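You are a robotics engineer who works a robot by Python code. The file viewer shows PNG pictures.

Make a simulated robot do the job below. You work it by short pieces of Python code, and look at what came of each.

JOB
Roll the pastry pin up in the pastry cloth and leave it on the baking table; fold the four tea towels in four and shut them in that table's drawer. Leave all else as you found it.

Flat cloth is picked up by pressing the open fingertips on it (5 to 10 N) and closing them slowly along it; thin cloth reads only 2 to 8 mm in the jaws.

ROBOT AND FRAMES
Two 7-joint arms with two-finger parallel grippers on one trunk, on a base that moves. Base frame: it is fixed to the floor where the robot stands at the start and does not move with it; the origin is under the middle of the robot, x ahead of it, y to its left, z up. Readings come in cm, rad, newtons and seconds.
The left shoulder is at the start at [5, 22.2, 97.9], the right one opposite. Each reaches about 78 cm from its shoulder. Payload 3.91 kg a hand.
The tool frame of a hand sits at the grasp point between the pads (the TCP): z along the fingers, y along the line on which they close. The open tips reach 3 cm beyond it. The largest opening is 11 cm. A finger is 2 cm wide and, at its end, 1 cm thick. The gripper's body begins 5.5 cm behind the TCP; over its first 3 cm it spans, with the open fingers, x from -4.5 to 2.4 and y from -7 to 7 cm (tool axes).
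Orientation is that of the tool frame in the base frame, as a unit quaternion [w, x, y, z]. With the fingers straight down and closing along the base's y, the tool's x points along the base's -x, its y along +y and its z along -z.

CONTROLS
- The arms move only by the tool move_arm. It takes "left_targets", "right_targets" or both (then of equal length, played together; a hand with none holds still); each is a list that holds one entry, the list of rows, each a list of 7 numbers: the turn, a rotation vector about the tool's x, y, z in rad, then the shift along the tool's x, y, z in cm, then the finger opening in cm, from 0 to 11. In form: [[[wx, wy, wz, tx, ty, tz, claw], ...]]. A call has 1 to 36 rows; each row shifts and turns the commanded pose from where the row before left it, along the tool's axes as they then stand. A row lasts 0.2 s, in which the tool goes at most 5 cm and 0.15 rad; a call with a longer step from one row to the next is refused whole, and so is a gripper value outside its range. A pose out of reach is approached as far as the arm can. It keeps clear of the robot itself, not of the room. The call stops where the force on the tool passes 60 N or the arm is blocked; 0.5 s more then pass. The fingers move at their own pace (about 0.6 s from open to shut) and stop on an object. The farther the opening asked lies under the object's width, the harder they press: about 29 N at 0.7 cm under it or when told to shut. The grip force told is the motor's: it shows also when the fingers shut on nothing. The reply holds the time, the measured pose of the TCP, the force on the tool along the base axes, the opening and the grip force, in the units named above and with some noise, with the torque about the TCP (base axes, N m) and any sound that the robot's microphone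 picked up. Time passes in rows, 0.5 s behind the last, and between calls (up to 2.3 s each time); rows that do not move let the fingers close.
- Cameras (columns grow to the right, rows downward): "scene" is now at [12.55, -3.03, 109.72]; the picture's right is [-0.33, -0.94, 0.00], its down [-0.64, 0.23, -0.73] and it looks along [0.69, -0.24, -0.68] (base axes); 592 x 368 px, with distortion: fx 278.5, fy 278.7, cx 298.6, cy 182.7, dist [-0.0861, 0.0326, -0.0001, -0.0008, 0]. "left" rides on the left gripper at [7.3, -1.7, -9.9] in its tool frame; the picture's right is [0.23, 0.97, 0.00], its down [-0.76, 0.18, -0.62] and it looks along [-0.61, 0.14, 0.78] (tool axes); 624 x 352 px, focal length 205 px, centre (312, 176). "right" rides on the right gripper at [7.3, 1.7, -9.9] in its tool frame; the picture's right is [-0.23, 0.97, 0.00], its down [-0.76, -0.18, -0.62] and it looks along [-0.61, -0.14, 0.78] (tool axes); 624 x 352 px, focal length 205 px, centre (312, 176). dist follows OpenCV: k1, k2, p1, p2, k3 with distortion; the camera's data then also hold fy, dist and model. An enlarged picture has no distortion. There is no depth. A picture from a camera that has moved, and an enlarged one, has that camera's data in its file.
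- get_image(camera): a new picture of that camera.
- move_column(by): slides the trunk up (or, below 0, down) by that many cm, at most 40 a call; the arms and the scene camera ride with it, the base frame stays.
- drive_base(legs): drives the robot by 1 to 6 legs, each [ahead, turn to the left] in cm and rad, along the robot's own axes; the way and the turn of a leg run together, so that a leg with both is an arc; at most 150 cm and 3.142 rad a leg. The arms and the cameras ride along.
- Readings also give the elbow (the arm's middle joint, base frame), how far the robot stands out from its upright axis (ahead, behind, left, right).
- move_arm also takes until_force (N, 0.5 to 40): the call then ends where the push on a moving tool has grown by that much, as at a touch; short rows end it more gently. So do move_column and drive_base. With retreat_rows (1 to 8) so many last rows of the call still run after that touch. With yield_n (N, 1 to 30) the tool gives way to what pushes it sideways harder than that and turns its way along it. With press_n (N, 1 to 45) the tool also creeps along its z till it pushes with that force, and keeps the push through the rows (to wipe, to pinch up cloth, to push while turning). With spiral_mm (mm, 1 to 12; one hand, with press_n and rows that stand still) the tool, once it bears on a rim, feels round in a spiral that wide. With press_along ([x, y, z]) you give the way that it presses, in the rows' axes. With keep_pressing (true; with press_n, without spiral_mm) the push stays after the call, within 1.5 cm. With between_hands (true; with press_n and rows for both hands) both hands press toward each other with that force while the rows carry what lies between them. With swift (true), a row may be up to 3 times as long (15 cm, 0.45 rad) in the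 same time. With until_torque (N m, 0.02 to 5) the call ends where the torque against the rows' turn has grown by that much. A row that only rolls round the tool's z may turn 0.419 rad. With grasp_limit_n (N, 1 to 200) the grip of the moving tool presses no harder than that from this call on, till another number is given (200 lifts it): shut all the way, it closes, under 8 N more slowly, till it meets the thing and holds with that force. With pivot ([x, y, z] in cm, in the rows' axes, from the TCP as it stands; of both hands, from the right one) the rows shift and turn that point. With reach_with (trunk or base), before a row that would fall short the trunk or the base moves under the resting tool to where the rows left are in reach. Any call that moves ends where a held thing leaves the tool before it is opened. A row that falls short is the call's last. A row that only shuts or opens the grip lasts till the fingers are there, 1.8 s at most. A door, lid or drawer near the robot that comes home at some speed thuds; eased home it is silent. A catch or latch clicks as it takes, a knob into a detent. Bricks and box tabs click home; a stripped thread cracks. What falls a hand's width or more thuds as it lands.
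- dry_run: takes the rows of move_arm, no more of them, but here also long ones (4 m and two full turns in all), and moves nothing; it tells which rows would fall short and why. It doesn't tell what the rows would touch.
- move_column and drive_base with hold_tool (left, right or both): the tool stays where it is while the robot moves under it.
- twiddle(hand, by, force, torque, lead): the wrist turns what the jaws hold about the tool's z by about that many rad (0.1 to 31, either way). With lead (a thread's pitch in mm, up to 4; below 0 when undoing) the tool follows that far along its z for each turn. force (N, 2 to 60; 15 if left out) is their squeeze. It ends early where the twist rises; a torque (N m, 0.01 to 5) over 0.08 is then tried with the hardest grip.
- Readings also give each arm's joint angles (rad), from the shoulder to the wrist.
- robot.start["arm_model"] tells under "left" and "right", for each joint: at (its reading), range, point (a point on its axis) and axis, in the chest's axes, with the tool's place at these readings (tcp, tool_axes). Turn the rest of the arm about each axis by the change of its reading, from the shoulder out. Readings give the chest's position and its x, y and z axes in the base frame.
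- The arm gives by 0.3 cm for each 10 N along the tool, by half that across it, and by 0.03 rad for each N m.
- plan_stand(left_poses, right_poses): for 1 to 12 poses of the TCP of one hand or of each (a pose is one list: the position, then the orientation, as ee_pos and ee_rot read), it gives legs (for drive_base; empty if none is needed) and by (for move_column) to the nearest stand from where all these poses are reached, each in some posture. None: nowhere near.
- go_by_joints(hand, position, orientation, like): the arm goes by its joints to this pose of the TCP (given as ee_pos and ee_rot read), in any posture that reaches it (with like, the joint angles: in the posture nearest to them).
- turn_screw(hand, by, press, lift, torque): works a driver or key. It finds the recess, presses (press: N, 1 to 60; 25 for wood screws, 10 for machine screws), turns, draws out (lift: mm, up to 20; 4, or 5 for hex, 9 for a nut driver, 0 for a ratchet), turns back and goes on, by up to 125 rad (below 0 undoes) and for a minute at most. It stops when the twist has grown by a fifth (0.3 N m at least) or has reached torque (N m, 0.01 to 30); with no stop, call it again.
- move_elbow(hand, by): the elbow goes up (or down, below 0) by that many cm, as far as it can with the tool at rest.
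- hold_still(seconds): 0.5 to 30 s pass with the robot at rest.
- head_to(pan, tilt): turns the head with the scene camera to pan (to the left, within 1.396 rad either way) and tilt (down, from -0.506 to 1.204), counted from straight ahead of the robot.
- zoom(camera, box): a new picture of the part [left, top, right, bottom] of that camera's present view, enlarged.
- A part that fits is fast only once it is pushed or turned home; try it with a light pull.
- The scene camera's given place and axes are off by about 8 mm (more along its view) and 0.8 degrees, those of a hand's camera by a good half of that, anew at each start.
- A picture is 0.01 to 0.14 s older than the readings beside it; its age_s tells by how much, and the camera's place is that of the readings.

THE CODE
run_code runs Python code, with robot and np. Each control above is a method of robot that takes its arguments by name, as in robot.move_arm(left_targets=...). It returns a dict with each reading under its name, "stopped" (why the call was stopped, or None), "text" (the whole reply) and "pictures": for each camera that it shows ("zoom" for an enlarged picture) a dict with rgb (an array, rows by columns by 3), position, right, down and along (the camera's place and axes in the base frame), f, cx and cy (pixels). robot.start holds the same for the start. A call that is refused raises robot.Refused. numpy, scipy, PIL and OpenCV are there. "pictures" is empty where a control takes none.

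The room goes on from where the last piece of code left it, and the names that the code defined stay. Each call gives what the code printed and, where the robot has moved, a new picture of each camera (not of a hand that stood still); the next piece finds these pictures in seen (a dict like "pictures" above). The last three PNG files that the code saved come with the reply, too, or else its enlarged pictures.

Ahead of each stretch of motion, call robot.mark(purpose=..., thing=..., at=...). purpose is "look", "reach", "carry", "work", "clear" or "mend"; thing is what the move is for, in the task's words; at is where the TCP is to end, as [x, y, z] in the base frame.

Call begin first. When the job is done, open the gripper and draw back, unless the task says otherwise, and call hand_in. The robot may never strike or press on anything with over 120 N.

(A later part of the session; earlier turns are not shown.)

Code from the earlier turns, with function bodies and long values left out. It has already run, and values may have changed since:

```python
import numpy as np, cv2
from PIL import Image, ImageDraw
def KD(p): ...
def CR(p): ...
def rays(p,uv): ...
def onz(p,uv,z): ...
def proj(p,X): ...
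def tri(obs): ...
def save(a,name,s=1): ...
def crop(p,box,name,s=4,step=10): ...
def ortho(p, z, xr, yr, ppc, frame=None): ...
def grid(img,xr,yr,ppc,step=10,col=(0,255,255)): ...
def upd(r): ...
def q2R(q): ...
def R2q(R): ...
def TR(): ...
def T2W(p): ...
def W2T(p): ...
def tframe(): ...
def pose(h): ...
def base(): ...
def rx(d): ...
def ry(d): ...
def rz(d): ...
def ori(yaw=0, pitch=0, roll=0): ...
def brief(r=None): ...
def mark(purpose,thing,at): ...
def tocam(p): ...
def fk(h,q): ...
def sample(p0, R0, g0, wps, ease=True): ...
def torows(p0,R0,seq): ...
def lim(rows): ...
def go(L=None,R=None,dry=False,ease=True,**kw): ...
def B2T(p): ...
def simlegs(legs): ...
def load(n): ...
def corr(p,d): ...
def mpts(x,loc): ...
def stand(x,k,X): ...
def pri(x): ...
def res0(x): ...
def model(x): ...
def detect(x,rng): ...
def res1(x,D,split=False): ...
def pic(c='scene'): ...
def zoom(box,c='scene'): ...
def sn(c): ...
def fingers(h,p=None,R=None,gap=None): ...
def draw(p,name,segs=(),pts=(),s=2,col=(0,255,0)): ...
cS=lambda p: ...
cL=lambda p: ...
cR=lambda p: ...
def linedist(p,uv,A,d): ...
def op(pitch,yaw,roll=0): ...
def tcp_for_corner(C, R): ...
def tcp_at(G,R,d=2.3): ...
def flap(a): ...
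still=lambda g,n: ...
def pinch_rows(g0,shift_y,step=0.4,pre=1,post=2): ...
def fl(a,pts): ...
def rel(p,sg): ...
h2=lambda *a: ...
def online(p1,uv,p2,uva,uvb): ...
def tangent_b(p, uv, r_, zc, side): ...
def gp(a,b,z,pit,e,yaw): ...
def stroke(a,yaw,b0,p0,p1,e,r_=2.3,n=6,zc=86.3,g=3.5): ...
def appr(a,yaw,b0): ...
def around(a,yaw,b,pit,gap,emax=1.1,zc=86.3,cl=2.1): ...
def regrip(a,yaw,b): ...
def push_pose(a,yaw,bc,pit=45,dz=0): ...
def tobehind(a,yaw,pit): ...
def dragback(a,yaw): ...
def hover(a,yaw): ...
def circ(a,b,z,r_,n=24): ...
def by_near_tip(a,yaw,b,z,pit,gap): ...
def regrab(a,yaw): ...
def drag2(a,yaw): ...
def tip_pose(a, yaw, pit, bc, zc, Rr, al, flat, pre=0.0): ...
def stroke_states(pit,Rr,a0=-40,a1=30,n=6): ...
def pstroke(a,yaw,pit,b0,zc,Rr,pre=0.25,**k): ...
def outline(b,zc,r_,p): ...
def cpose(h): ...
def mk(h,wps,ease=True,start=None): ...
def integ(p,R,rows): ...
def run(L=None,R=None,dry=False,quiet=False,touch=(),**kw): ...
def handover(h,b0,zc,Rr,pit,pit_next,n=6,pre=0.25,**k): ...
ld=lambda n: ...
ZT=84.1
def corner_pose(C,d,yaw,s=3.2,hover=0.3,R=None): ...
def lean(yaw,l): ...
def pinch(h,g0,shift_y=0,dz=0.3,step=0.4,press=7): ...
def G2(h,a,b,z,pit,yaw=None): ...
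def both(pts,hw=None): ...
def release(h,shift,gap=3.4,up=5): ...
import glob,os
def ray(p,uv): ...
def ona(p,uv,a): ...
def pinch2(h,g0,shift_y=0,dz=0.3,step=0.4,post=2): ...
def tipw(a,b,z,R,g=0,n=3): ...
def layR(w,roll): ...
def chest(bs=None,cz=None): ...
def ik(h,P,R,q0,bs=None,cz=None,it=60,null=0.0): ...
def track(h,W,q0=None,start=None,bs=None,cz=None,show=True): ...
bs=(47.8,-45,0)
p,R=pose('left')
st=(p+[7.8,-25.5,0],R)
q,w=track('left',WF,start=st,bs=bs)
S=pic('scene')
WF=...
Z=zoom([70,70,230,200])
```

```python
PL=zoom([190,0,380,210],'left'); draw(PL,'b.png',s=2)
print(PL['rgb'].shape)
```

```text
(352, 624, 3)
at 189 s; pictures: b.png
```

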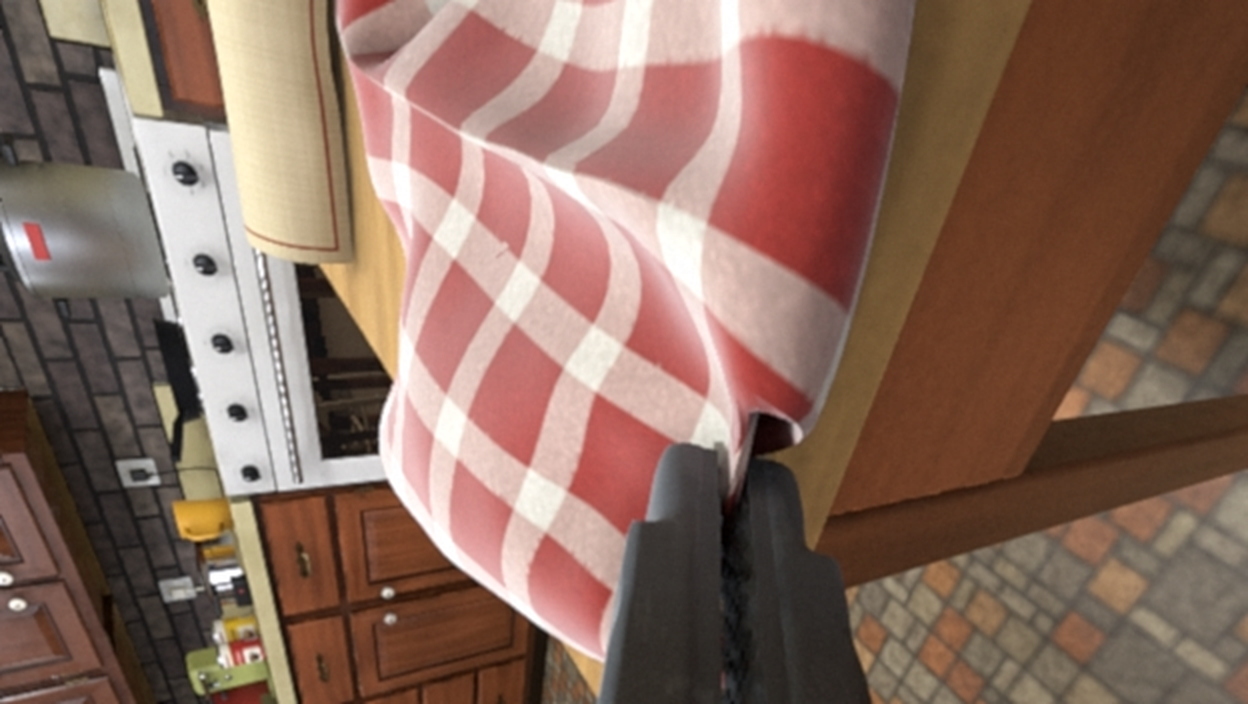

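```python
for u,v in (((557,463),(595,358)),((585,388),(518,288)),((610,312),(455,228)),((453,453),(537,497)),((475,360),(450,427)),((610,520),(683,245)),((640,243),(400,180))):
    print(tri([(Z,h2(*u)),(PL,h2(*v))]))
```

```text
(array([12.4660959 ,  4.37523433, 86.06605656]), [0.11, 0.11])
(array([12.57809529,  8.15620208, 86.24854266]), [0.09, 0.09])
(array([12.66764608, 12.18039437, 86.45406667]), [0.15, 0.15])
(array([ 9.18534331,  4.06226535, 87.2590927 ]), [0.2, 0.2])
(array([ 8.84857396,  8.36480519, 87.82446512]), [0.08, 0.08])
(array([15.82315889,  0.92664151, 86.77476113]), [0.09, 0.09])
(array([12.91653229, 16.06691079, 86.72826223]), [0.03, 0.03])
at 189 s; pictures: none, as the robot has not moved
```

```python
Zb=zoom([272,5,382,85]); draw(Zb,'a.png',s=2)
Zg=zoom([395,90,510,170]); draw(Zg,'b.png',s=2)
Zo=zoom([365,5,475,85]); draw(Zo,'c.png',s=2)
```

```text
at 189 s; pictures: a.png, b.png, c.png
```

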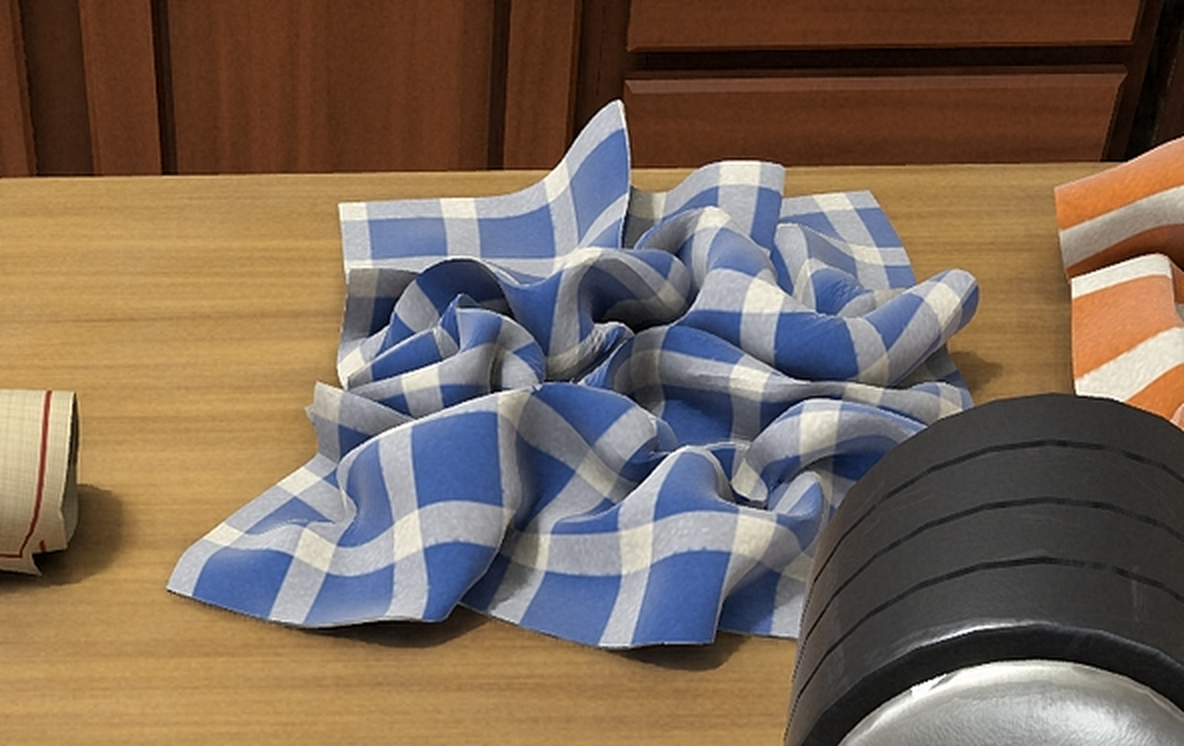

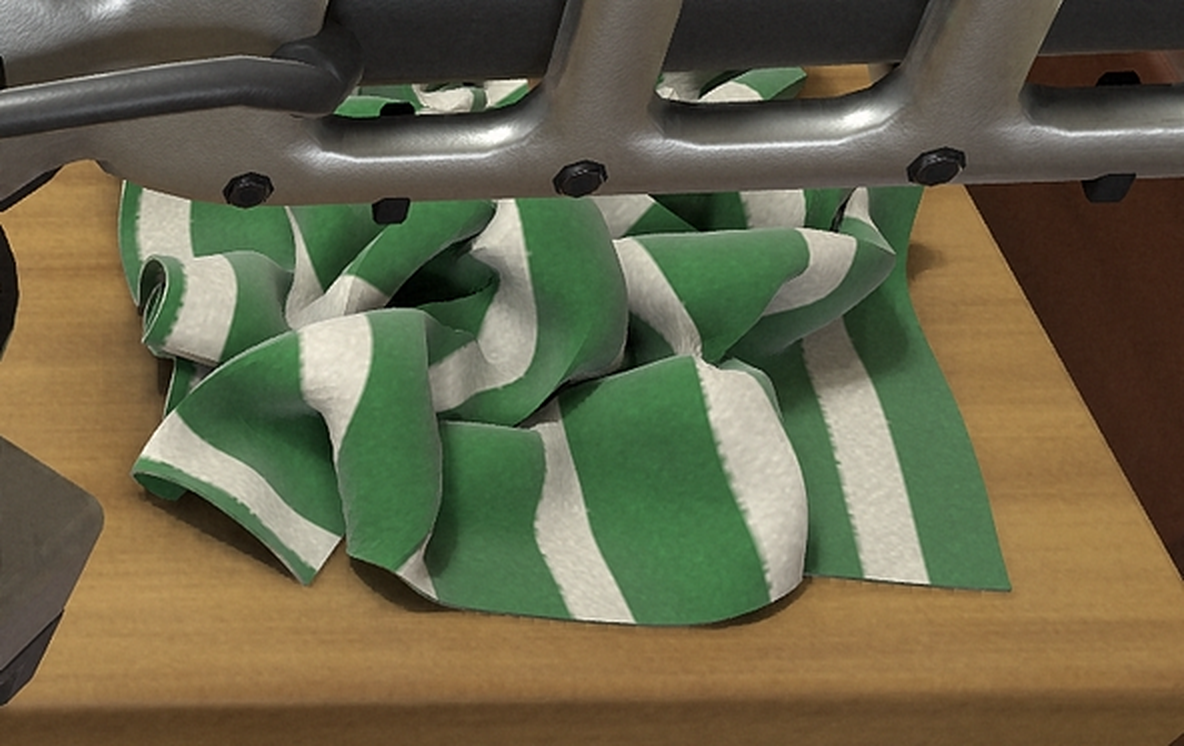

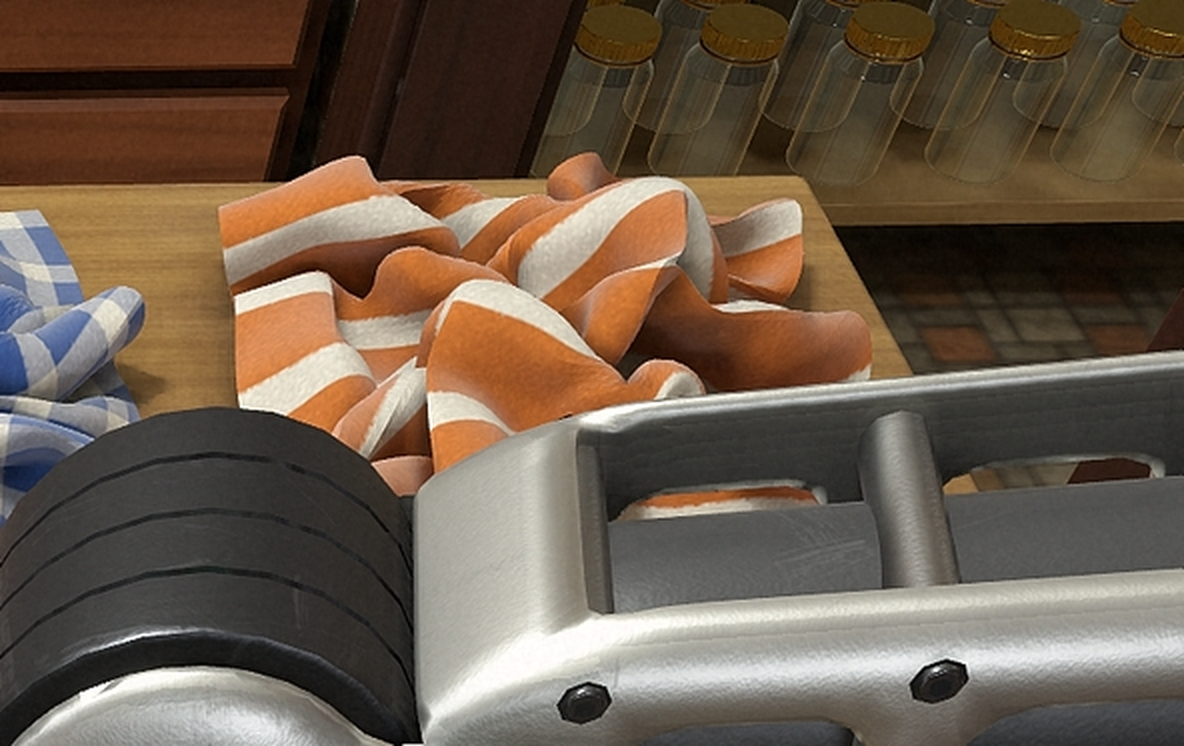

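```python
fs=sorted(f[:-5] for f in os.listdir('pics') if f.endswith('.json'))
sel=[f for f in fs if 205<=int(f[:3])<=255]
print(sel)
def sheet(names,name,cols=3,w=592):
    ims=[]
    for f in names:
        im=Image.open('pics/'+f+'.png').convert('RGB').resize((w,int(w*368/592))); ImageDraw.Draw(im).text((5,5),f,fill=(0,255,0)); ims.append(im)
    rows=(len(ims)+cols-1)//cols; H=ims[0].height
    out=Image.new('RGB',(w*cols,H*rows))
    for i,im in enumerate(ims): out.paste(im,((i%cols)*w,(i//cols)*H))
    out.save(name)
sc=[f for f in sel if 'scene' in f]
sheet(sc[-12:],'a.png')
zs=[f for f in sel if 'zoom' in f]
sheet(zs[-9:],'b.png')
```

```text
['205_zoom', '206_left', '206_right', '206_scene', '208_zoom', '209_left', '209_right', '209_scene', '210_zoom', '211_zoom', '212_zoom', '214_zoom', '215_left', '215_right', '215_scene', '218_zoom', '219_left', '219_right', '219_scene', '222_zoom', '223_left', '223_right', '223_scene', '225_left', '225_right', '225_scene', '228_right', '229_left', '229_right', '229_scene', '231_zoom', '233_left', '233_right', '233_scene', '235_left', '235_right', '235_scene', '237_scene', '238_left', '239_right', '240_left', '240_right', '240_scene', '243_zoom', '244_left', '244_right', '244_scene', '246_zoom', '247_left', '247_right', '247_scene', '249_zoom', '250_left', '250_right', '250_scene', '252_zoom', '253_left', '253_right', '253_scene', '254_zoom', '255_zoom']
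at 189 s; pictures: a.png, b.png
```

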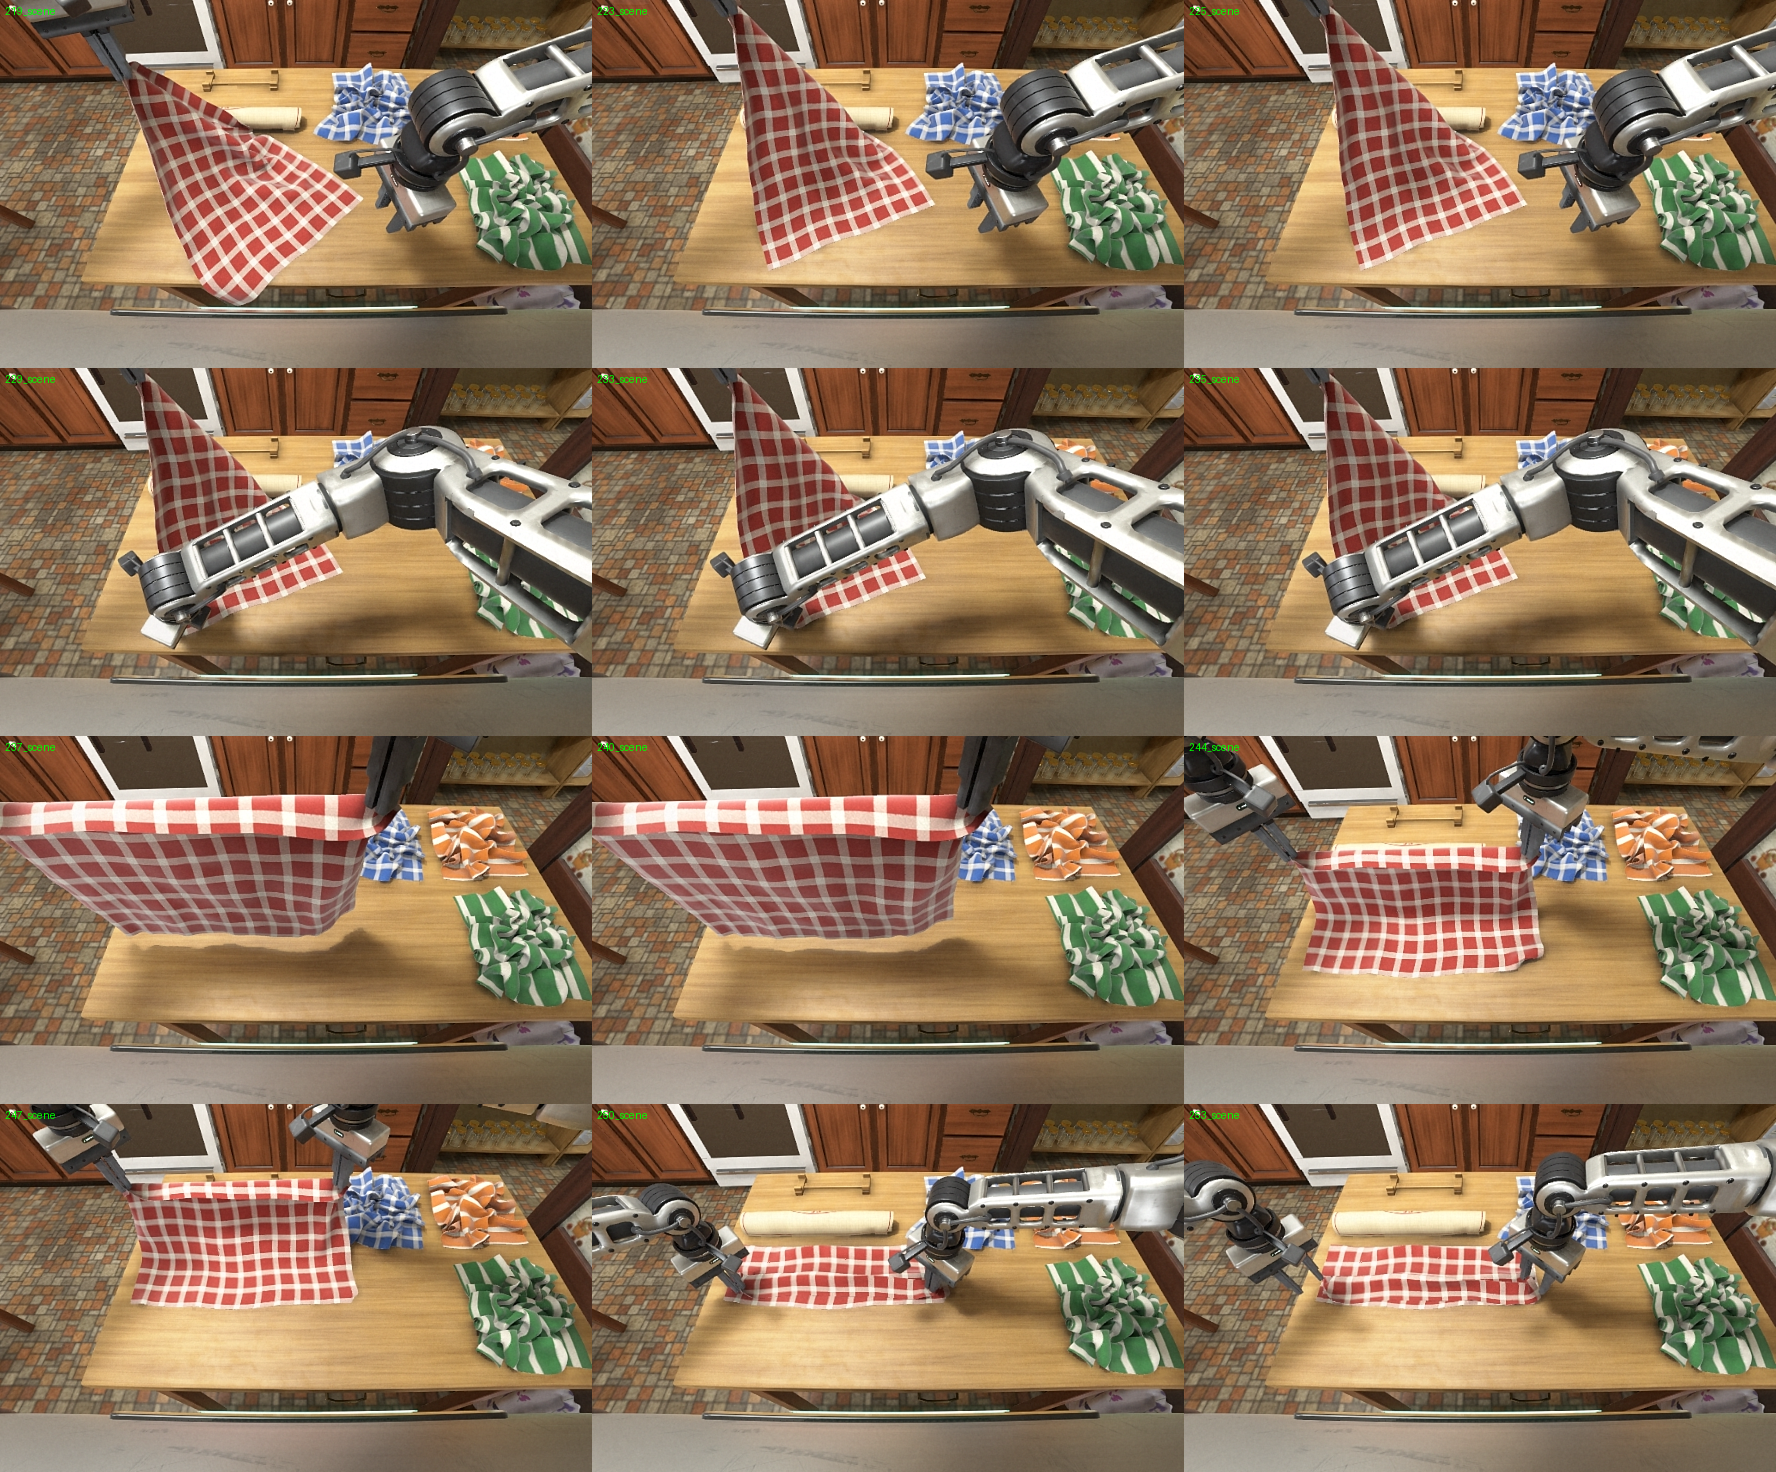

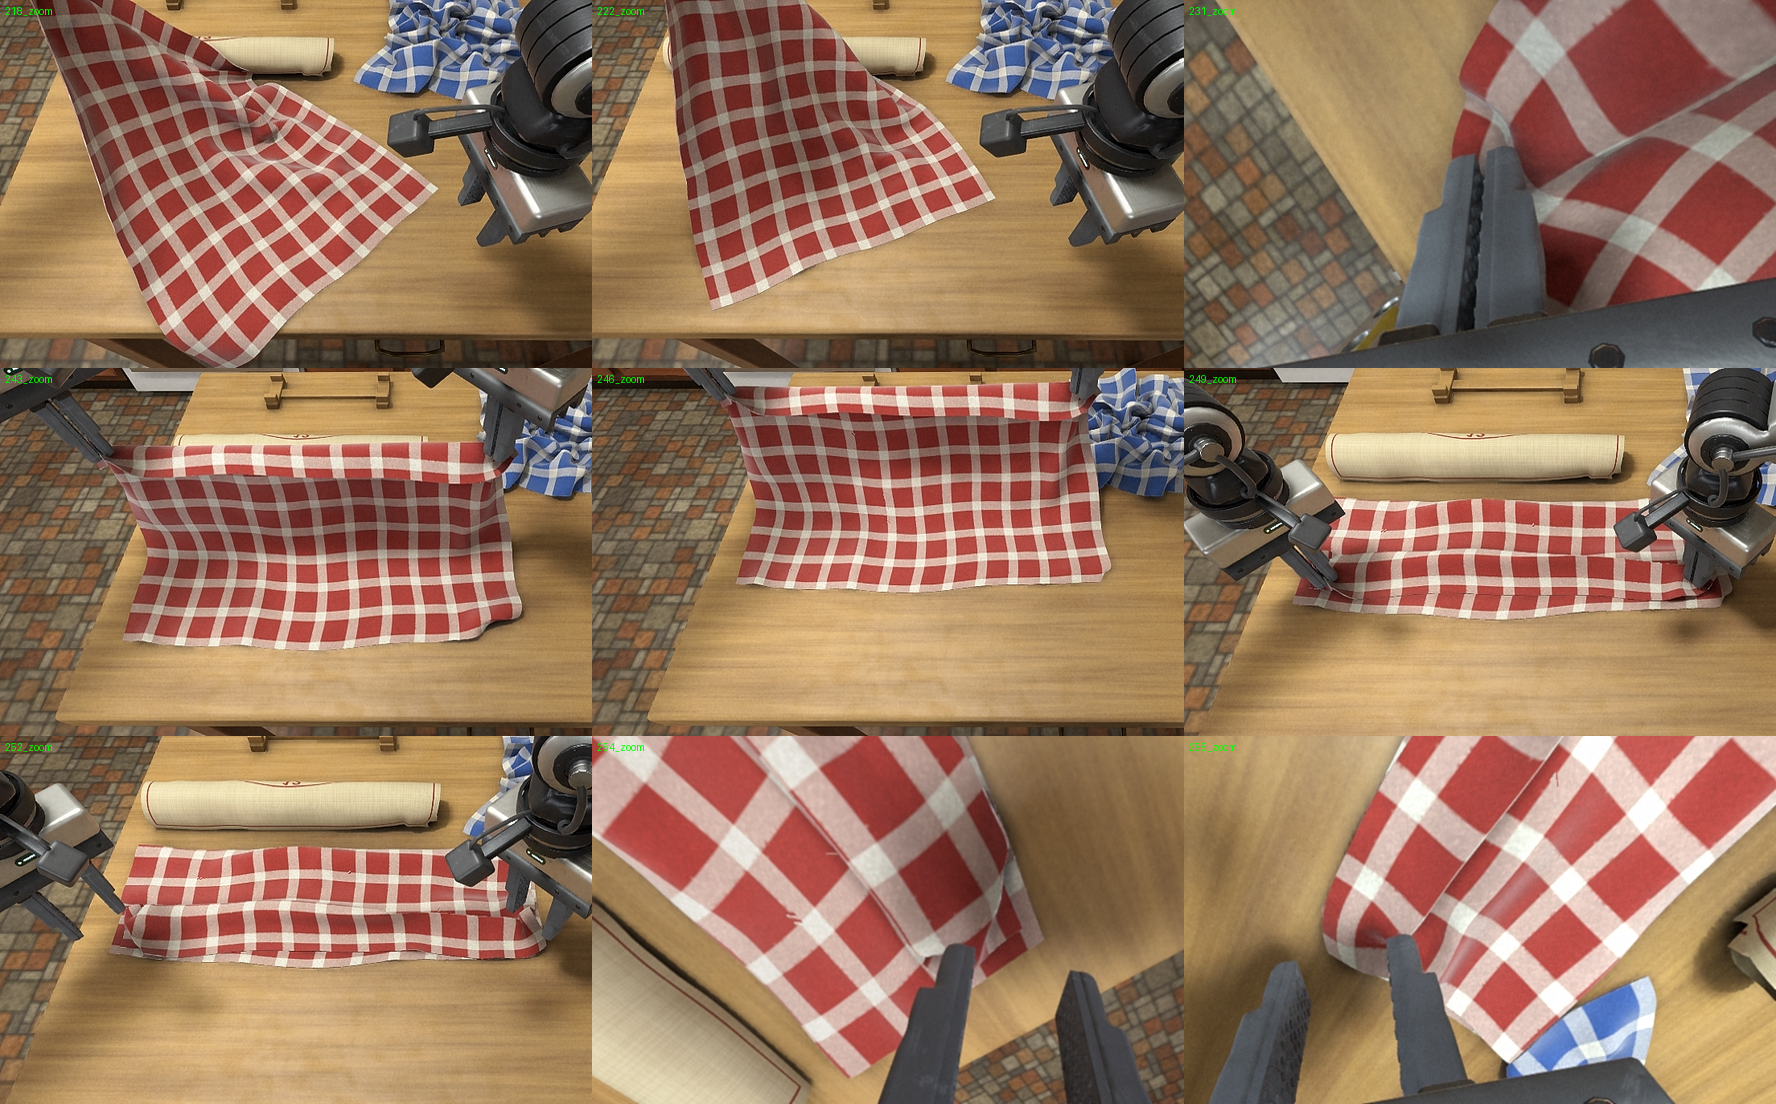

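```python
R0=layR(90,-56)
WL=[tipw(11.5,-1.0,85.1,R0,0,2),tipw(11.5,-1.1,85.0,R0,3.2,3),tipw(12,-4.5,87.5,R0,3.2,2),tipw(22,-2,96,rz(0)@op(40,50),3.2,6),(np.array([36.5,1.5,101]),op(30,0),3.2,7)]
WRr=[(None,None,3.2,5),(np.array([57.5,-5,96.5]),op(8,-35),3.2,5),(np.array([59,1.2,101]),op(30,0),3.2,10)]
go(L=WL,R=WRr,dry=True)
simlegs([[10.5,-0.70],[11,0.716]])
```

```text
[(20, 2.73, 0.163), (20, 1.07, 0.087)]
every row is in reach
51.2 -34.7 49.0
55.0 -24.6 90.0
at 189 s; pictures: scene
```

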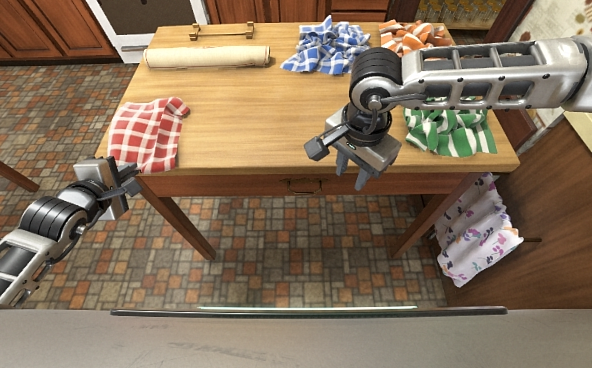

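```python
WL[3]=tipw(22,-2,96,op(40,50),3.2,7); WL[4]=(np.array([36.5,1.5,101]),op(30,0),3.2,8)
WRr[2]=(np.array([59,1.2,101]),op(30,0),3.2,12)
print(lim(mk('left',WL)))
mark('clear','red tea towel',(36.5,1.5,101))
r=go(L=WL,R=WRr)
Z=zoom([70,70,230,200]); draw(Z,'a.png',s=2)
```

```text
(22, 2.35, 0.142)
stopped=None left joints allow a turn about the tool's z of: [1.745, -5.411] | right joints allow a turn about the tool's z of: [5.411, -1.745] | stops so far: 1, the hardest at 64 N
l p=[36.5, 1.4, 101.2] z=[0.0, 0.5, -0.87] y=[-1.0, 0.01, -0.0] gap=3.17 gf=0.0 F=[-2.8, -1.0, 1.5] q=[0.9, 0.57, -1.03, 2.06, -2.52, 1.73, -2.01] el=[11.0, -18.0, 108.0]
r p=[59.0, 1.2, 101.0] z=[-0.0, 0.5, -0.87] y=[-1.0, -0.0, 0.0] gap=3.12 gf=0.0 F=[0.0, -1.5, 0.8] q=[1.62, 0.64, -1.84, 2.05, -2.18, 1.28, -1.6] el=[86.0, -15.0, 124.0]
base=[47.547, -44.308, -0.016] chestz=123.5 t=194.7 out=[48.0, 29.0, 44.0, 45.0]
at 195 s; pictures: scene, right, left, a.png
```

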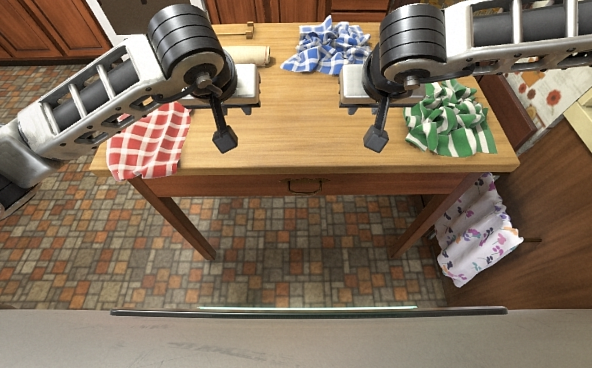

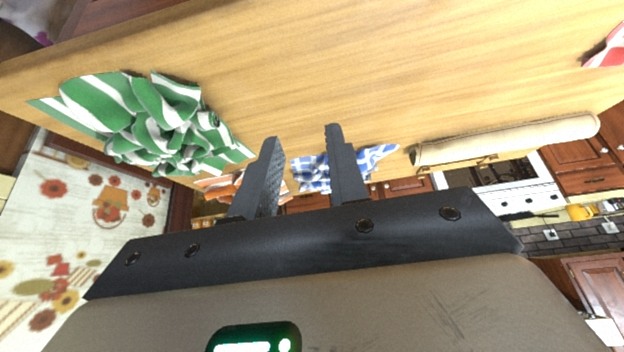

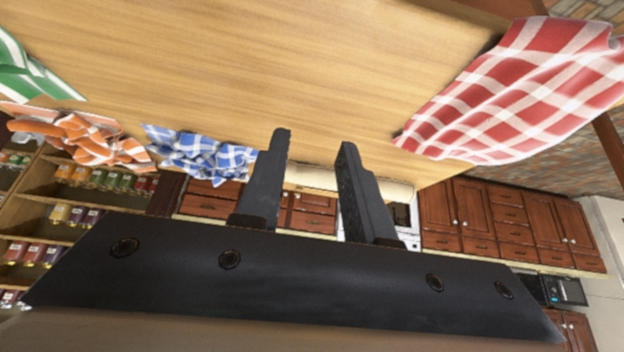

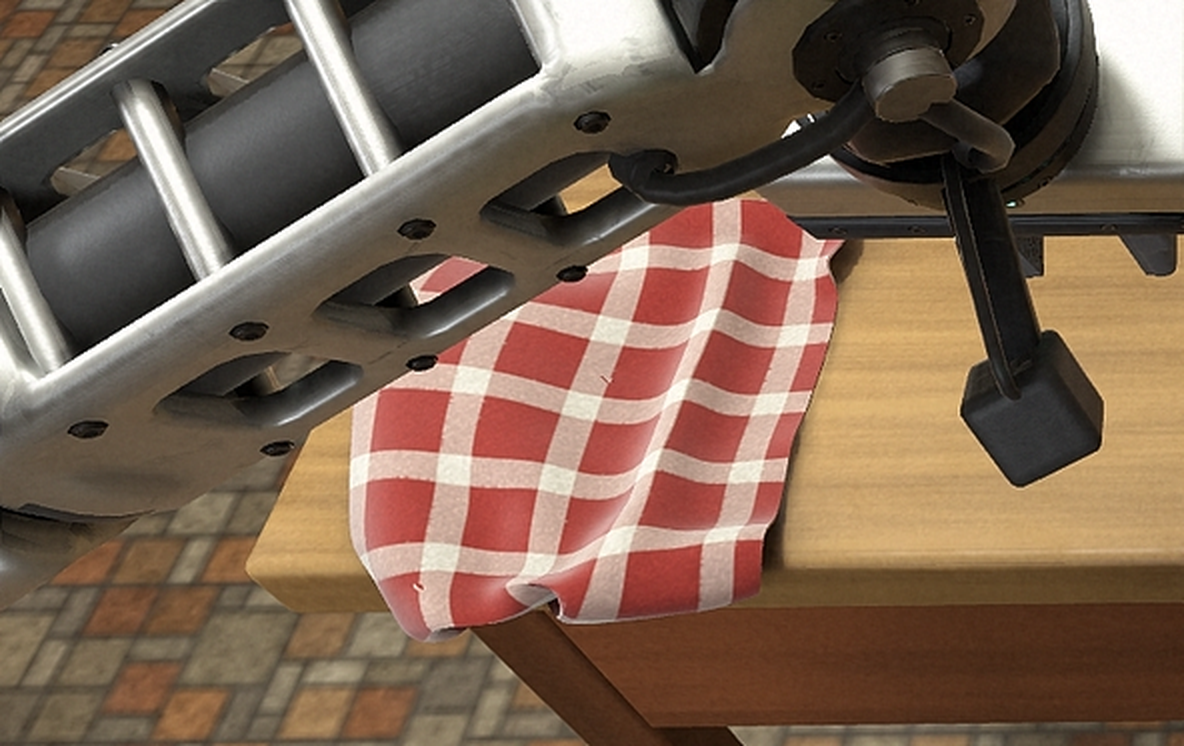

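```python
mark('reach','blue tea towel',(44,21,101))
r=upd(robot.drive_base(legs=[[10.5,-0.70],[11,0.716]])); brief(r)
ZL=zoom([130,60,330,220],'left'); draw(ZL,'a.png',s=2)
ZR=zoom([200,60,420,220],'right'); draw(ZR,'b.png',s=2)
```

```text
stopped=None stops so far: 1, the hardest at 64 N
l p=[43.5, 21.0, 101.2] z=[-0.0, 0.5, -0.87] y=[-1.0, -0.01, -0.0] gap=3.17 gf=0.1 F=[-2.2, 0.0, 1.4] q=[0.9, 0.57, -1.03, 2.06, -2.52, 1.73, -2.01] el=[18.0, 1.0, 108.0]
r p=[65.9, 21.1, 101.0] z=[-0.01, 0.5, -0.87] y=[-1.0, -0.02, 0.0] gap=3.12 gf=0.0 F=[-0.6, 0.2, 0.1] q=[1.62, 0.64, -1.84, 2.05, -2.19, 1.28, -1.6] el=[93.0, 5.0, 124.0]
base=[54.903, -25.112, -0.005] chestz=123.5 t=199.2 out=[48.0, 29.0, 44.0, 45.0]
at 199 s; pictures: scene, right, left, a.png, b.png
```

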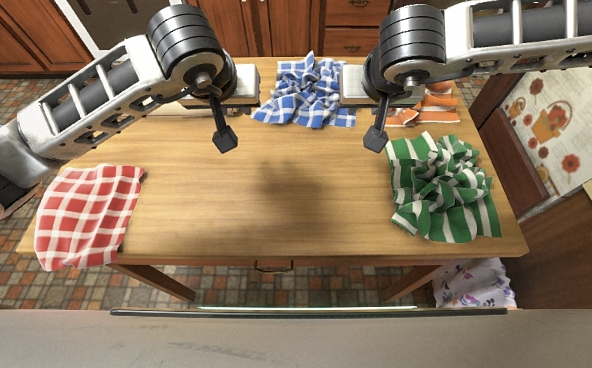

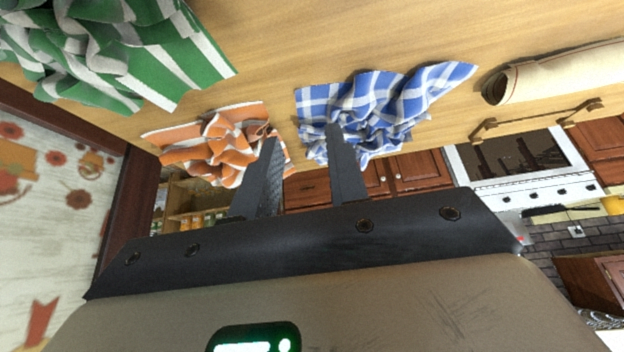

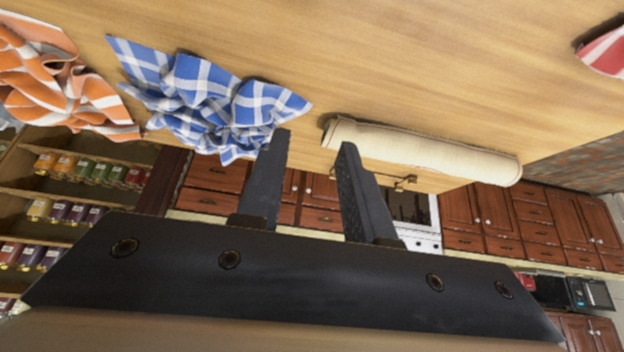

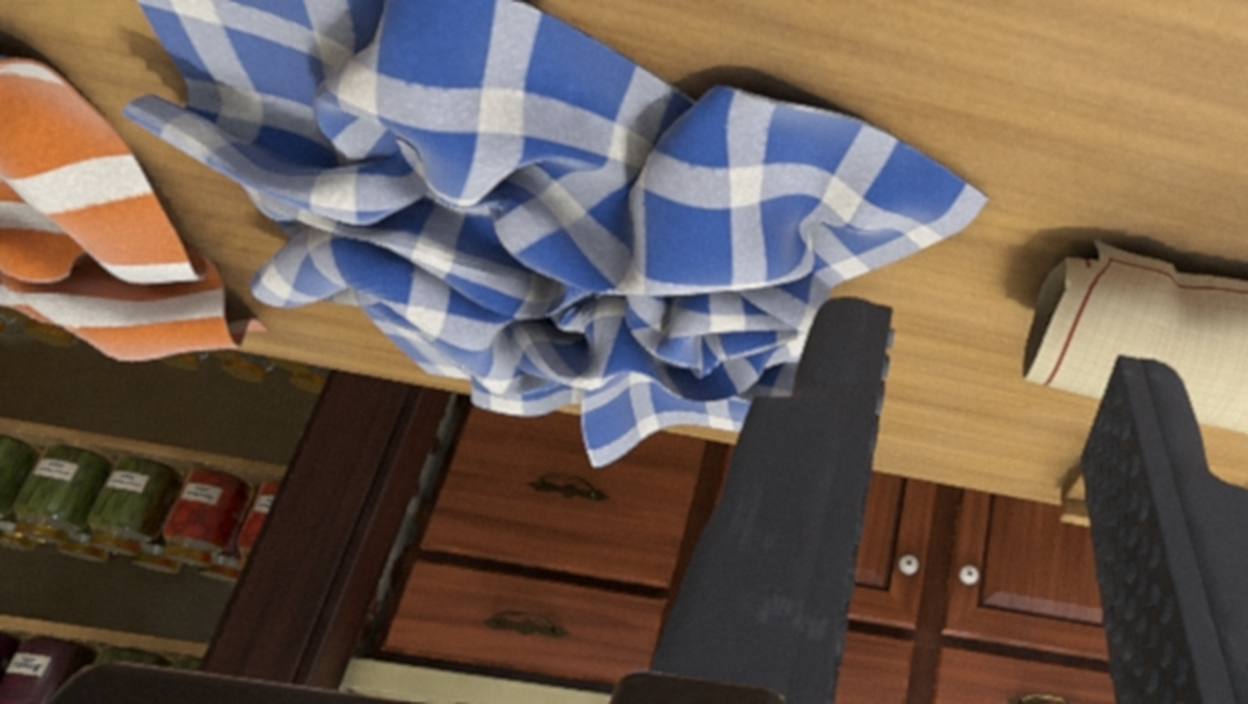

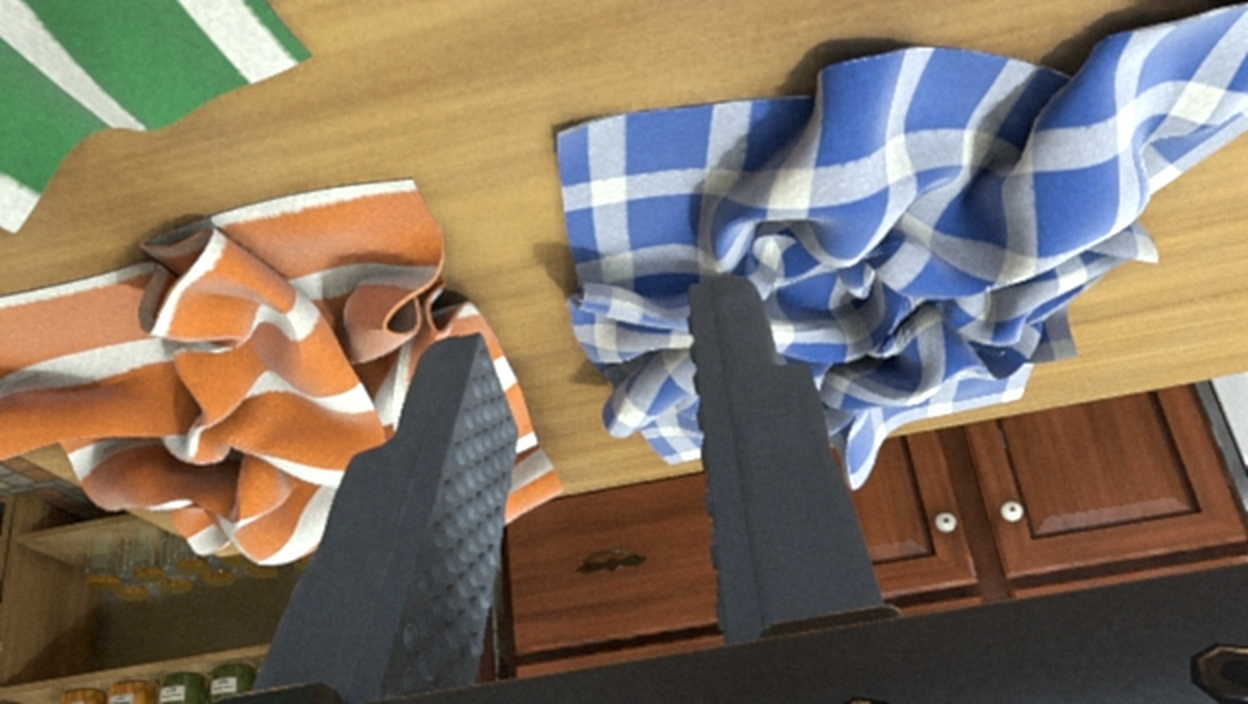

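```python
Z=zoom([240,70,370,150]); draw(Z,'c.png',s=2)
PRr=pic('right'); PLl=pic('left')
print('tipL',onz(ZL,h2(987,200),84.1), tri([(ZL,h2(987,200)),(PRr,(478,65))]))
print('hemL',onz(ZL,h2(897,139),84.2),onz(ZL,h2(865,121),84.3),'side',onz(ZL,h2(930,245),84.2),onz(ZL,h2(860,272),84.2))
print('tipR',onz(ZR,h2(557,132),84.1),tri([(ZR,h2(557,132)),(PLl,(105,35))]))
print('hemR',onz(ZR,h2(625,115),84.1),onz(ZR,h2(750,99),84.1),'side',onz(ZR,h2(562,200),84.1))
```

```text
tipL [42.42219807 35.29889978 84.1       ] (array([42.42533642, 35.20667467, 83.98763993]), [0.15, 0.15])
hemL [45.72655175 33.41323283 84.2       ] [46.76999453 32.88543779 84.3       ] side [43.94823899 38.21369661 84.2       ] [46.33863272 40.7915599  84.2       ]
tipR [67.77688692 31.65090011 84.1       ] (array([67.77678622, 31.6902778 , 84.13435471]), [0.05, 0.05])
hemR [65.57594233 31.62014637 84.1       ] [61.6930721  32.15818813 84.1       ] side [68.41188922 34.6521632  84.1       ]
at 199 s; pictures: c.png
```

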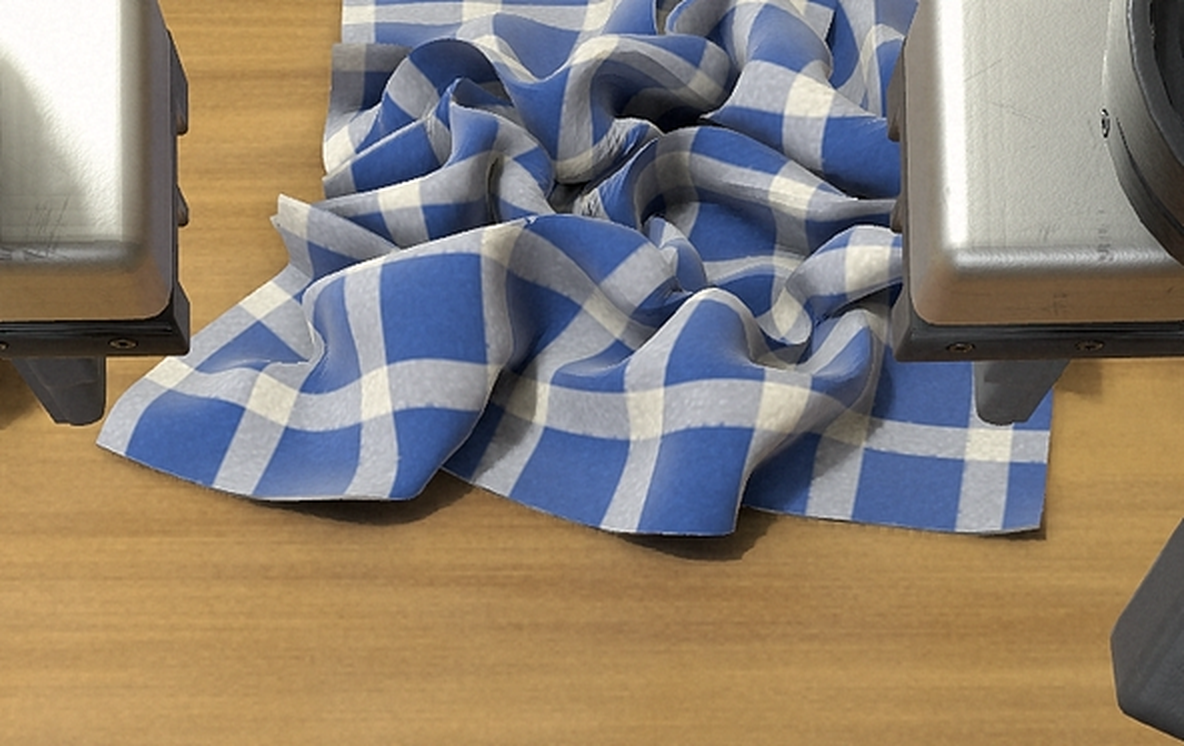

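```python
def hem_pose(h,tip,w,pitch=30,s=2.8,n=1.2,hover=0.3):
    # w: direction of the hem (deg from +a); the sheet lies on its left-hand (+b) side
    d=np.array([np.cos(np.radians(w)),np.sin(np.radians(w)),0]); nn=np.array([-d[1],d[0],0])
    C=np.array([tip[0],tip[1],ZT+hover])+(s if h=='left' else -s)*d+n*nn
    R=rz(w)@op(pitch,0)
    return tcp_for_corner(C,R),R
pL,RL=hem_pose('left',(42.4,35.25),-29); pR,RR=hem_pose('right',(67.8,31.65),-3)
print(pL,pR)
WL=[(pL+[-0.5,-1.5,4],RL,3.2,6),(pL,RL,3.2,3)]; WRr=[(pR+[0,-1.5,4],RR,3.2,6),(pR,RR,3.2,3)]
r=go(L=WL,R=WRr,dry=True)
if 'every row is in reach' in r['text']:
    mark('reach','blue tea towel',pL)
    r=go(L=WL,R=WRr)
    draw(zoom([200,40,420,200],'left'),'a.png'); draw(zoom([200,40,420,200],'right'),'b.png')
```

```text
[45.12334974 34.38759004 87.49807621] [65.03346078 32.36179036 87.49807621]
[(9, 3.1, 0.118), (9, 2.73, 0.016)]
every row is in reach
stopped=None left joints allow a turn about the tool's z of: [0.175, -6.283] | right joints allow a turn about the tool's z of: [5.236, -1.571] | stops so far: 1, the hardest at 64 N
l p=[45.2, 34.4, 87.5] z=[0.24, 0.44, -0.87] y=[-0.88, 0.48, 0.0] gap=3.17 gf=0.1 F=[-3.0, -0.9, 1.9] q=[0.94, 0.4, -1.16, 1.22, -2.29, 0.98, -2.88] el=[23.0, 3.0, 108.0]
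r p=[65.1, 32.4, 87.5] z=[0.03, 0.5, -0.87] y=[-1.0, 0.05, -0.0] gap=3.12 gf=0.1 F=[-0.7, -2.5, 0.8] q=[1.34, 0.35, -1.9, 1.32, -2.26, 0.96, -1.76] el=[86.0, 8.0, 116.0]
base=[54.899, -25.102, -0.005] chestz=123.6 t=201.4 out=[62.0, 29.0, 39.0, 38.0]
at 201 s; pictures: scene, right, left, a.png, b.png
```

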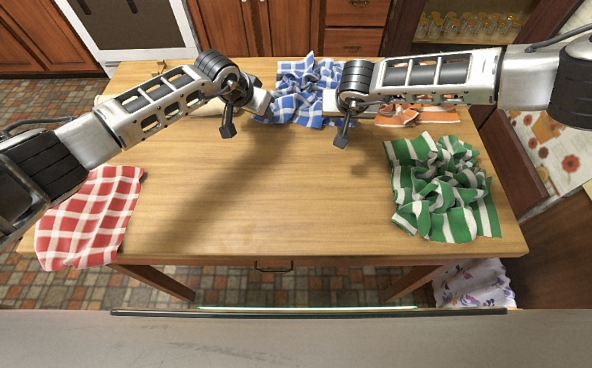

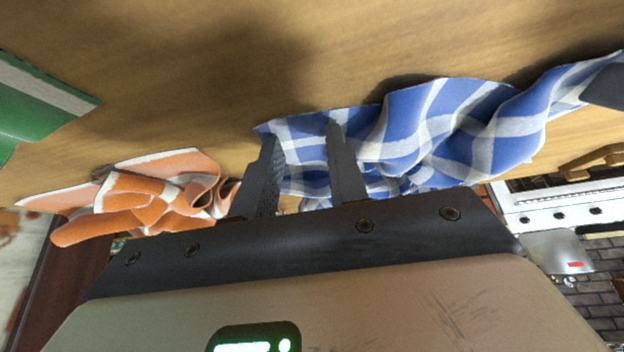

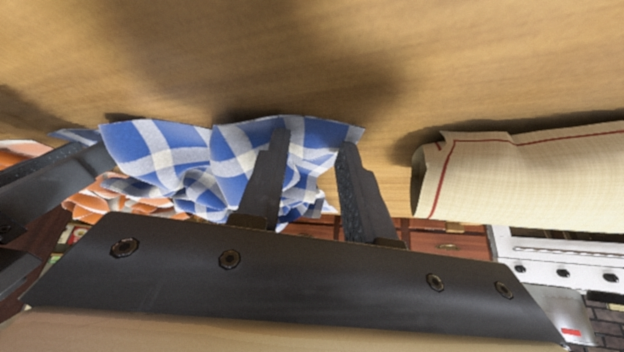

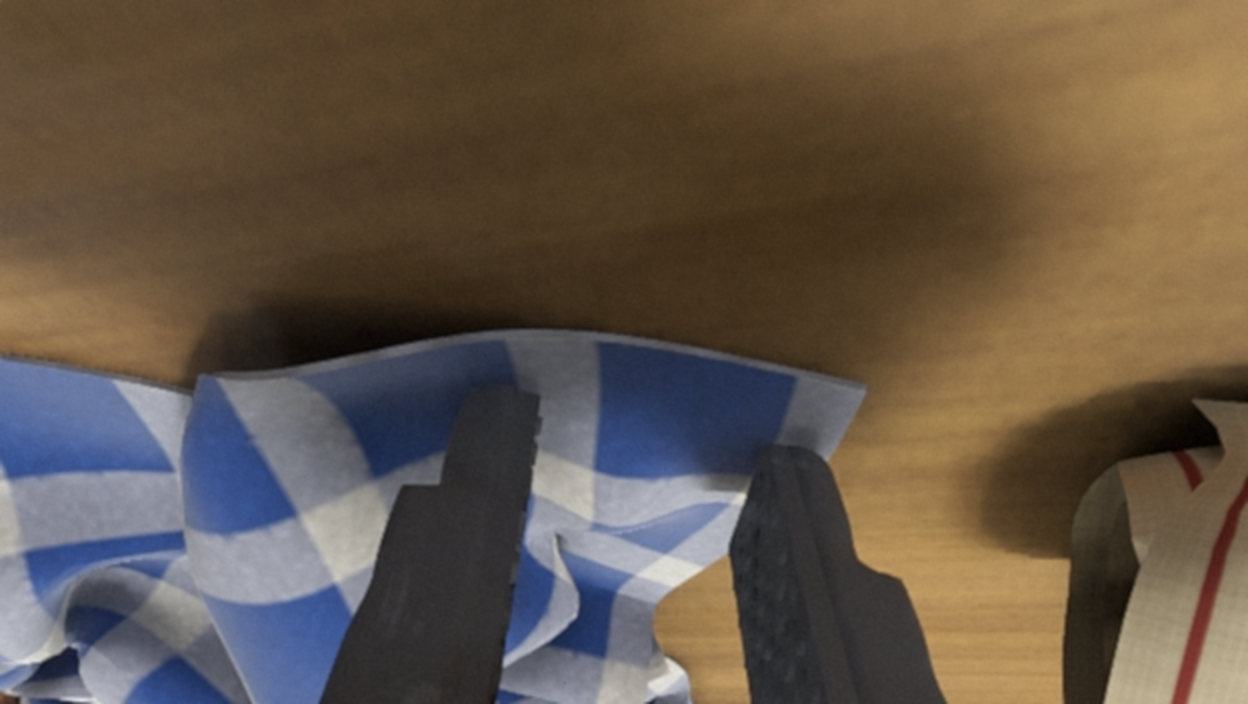

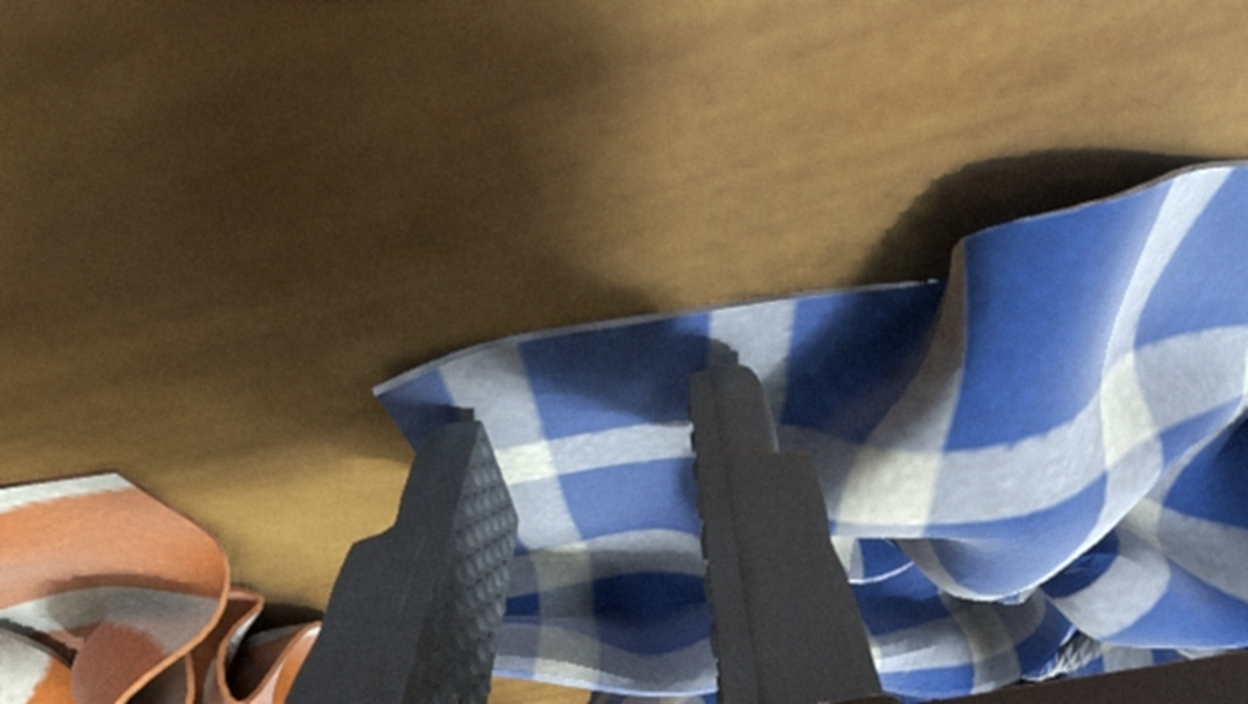

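```python
mark('work','blue tea towel',pL)
rl,dn=pinch2('left',3.2,dz=0.35); rr,dn2=pinch2('right',3.2,dz=0.35); print(dn,dn2)
r=run(L=rl,R=rr,press_n=7,press_along=dn)
draw(zoom([200,40,420,200],'left'),'a.png'); draw(zoom([200,40,420,200],'right'),'b.png')
```

```text
[0.4988580319751046, -0.0037198958429163764, 0.8666757330794737] [0.4971330062962804, 0.004016092384132114, 0.8676650534928698]
stopped=None left joints allow a turn about the tool's z of: [0.175, -6.283] | right joints allow a turn about the tool's z of: [5.236, -1.571] | stops so far: 1, the hardest at 64 N
l p=[45.1, 34.4, 87.2] z=[0.25, 0.44, -0.86] y=[-0.87, 0.49, -0.0] gap=0.22 gf=6.7 F=[-3.7, -2.3, 7.0] q=[0.93, 0.4, -1.16, 1.2, -2.28, 0.96, -2.9] el=[23.0, 3.0, 108.0]
r p=[65.0, 32.4, 87.2] z=[0.02, 0.5, -0.86] y=[-1.0, 0.05, 0.0] gap=0.22 gf=11.4 F=[0.4, -2.6, 6.5] q=[1.34, 0.35, -1.9, 1.32, -2.27, 0.94, -1.76] el=[86.0, 8.0, 116.0]
base=[54.899, -25.102, -0.005] chestz=123.6 t=208.9 out=[62.0, 29.0, 39.0, 38.0]
at 209 s; pictures: scene, right, left, a.png, b.png
```

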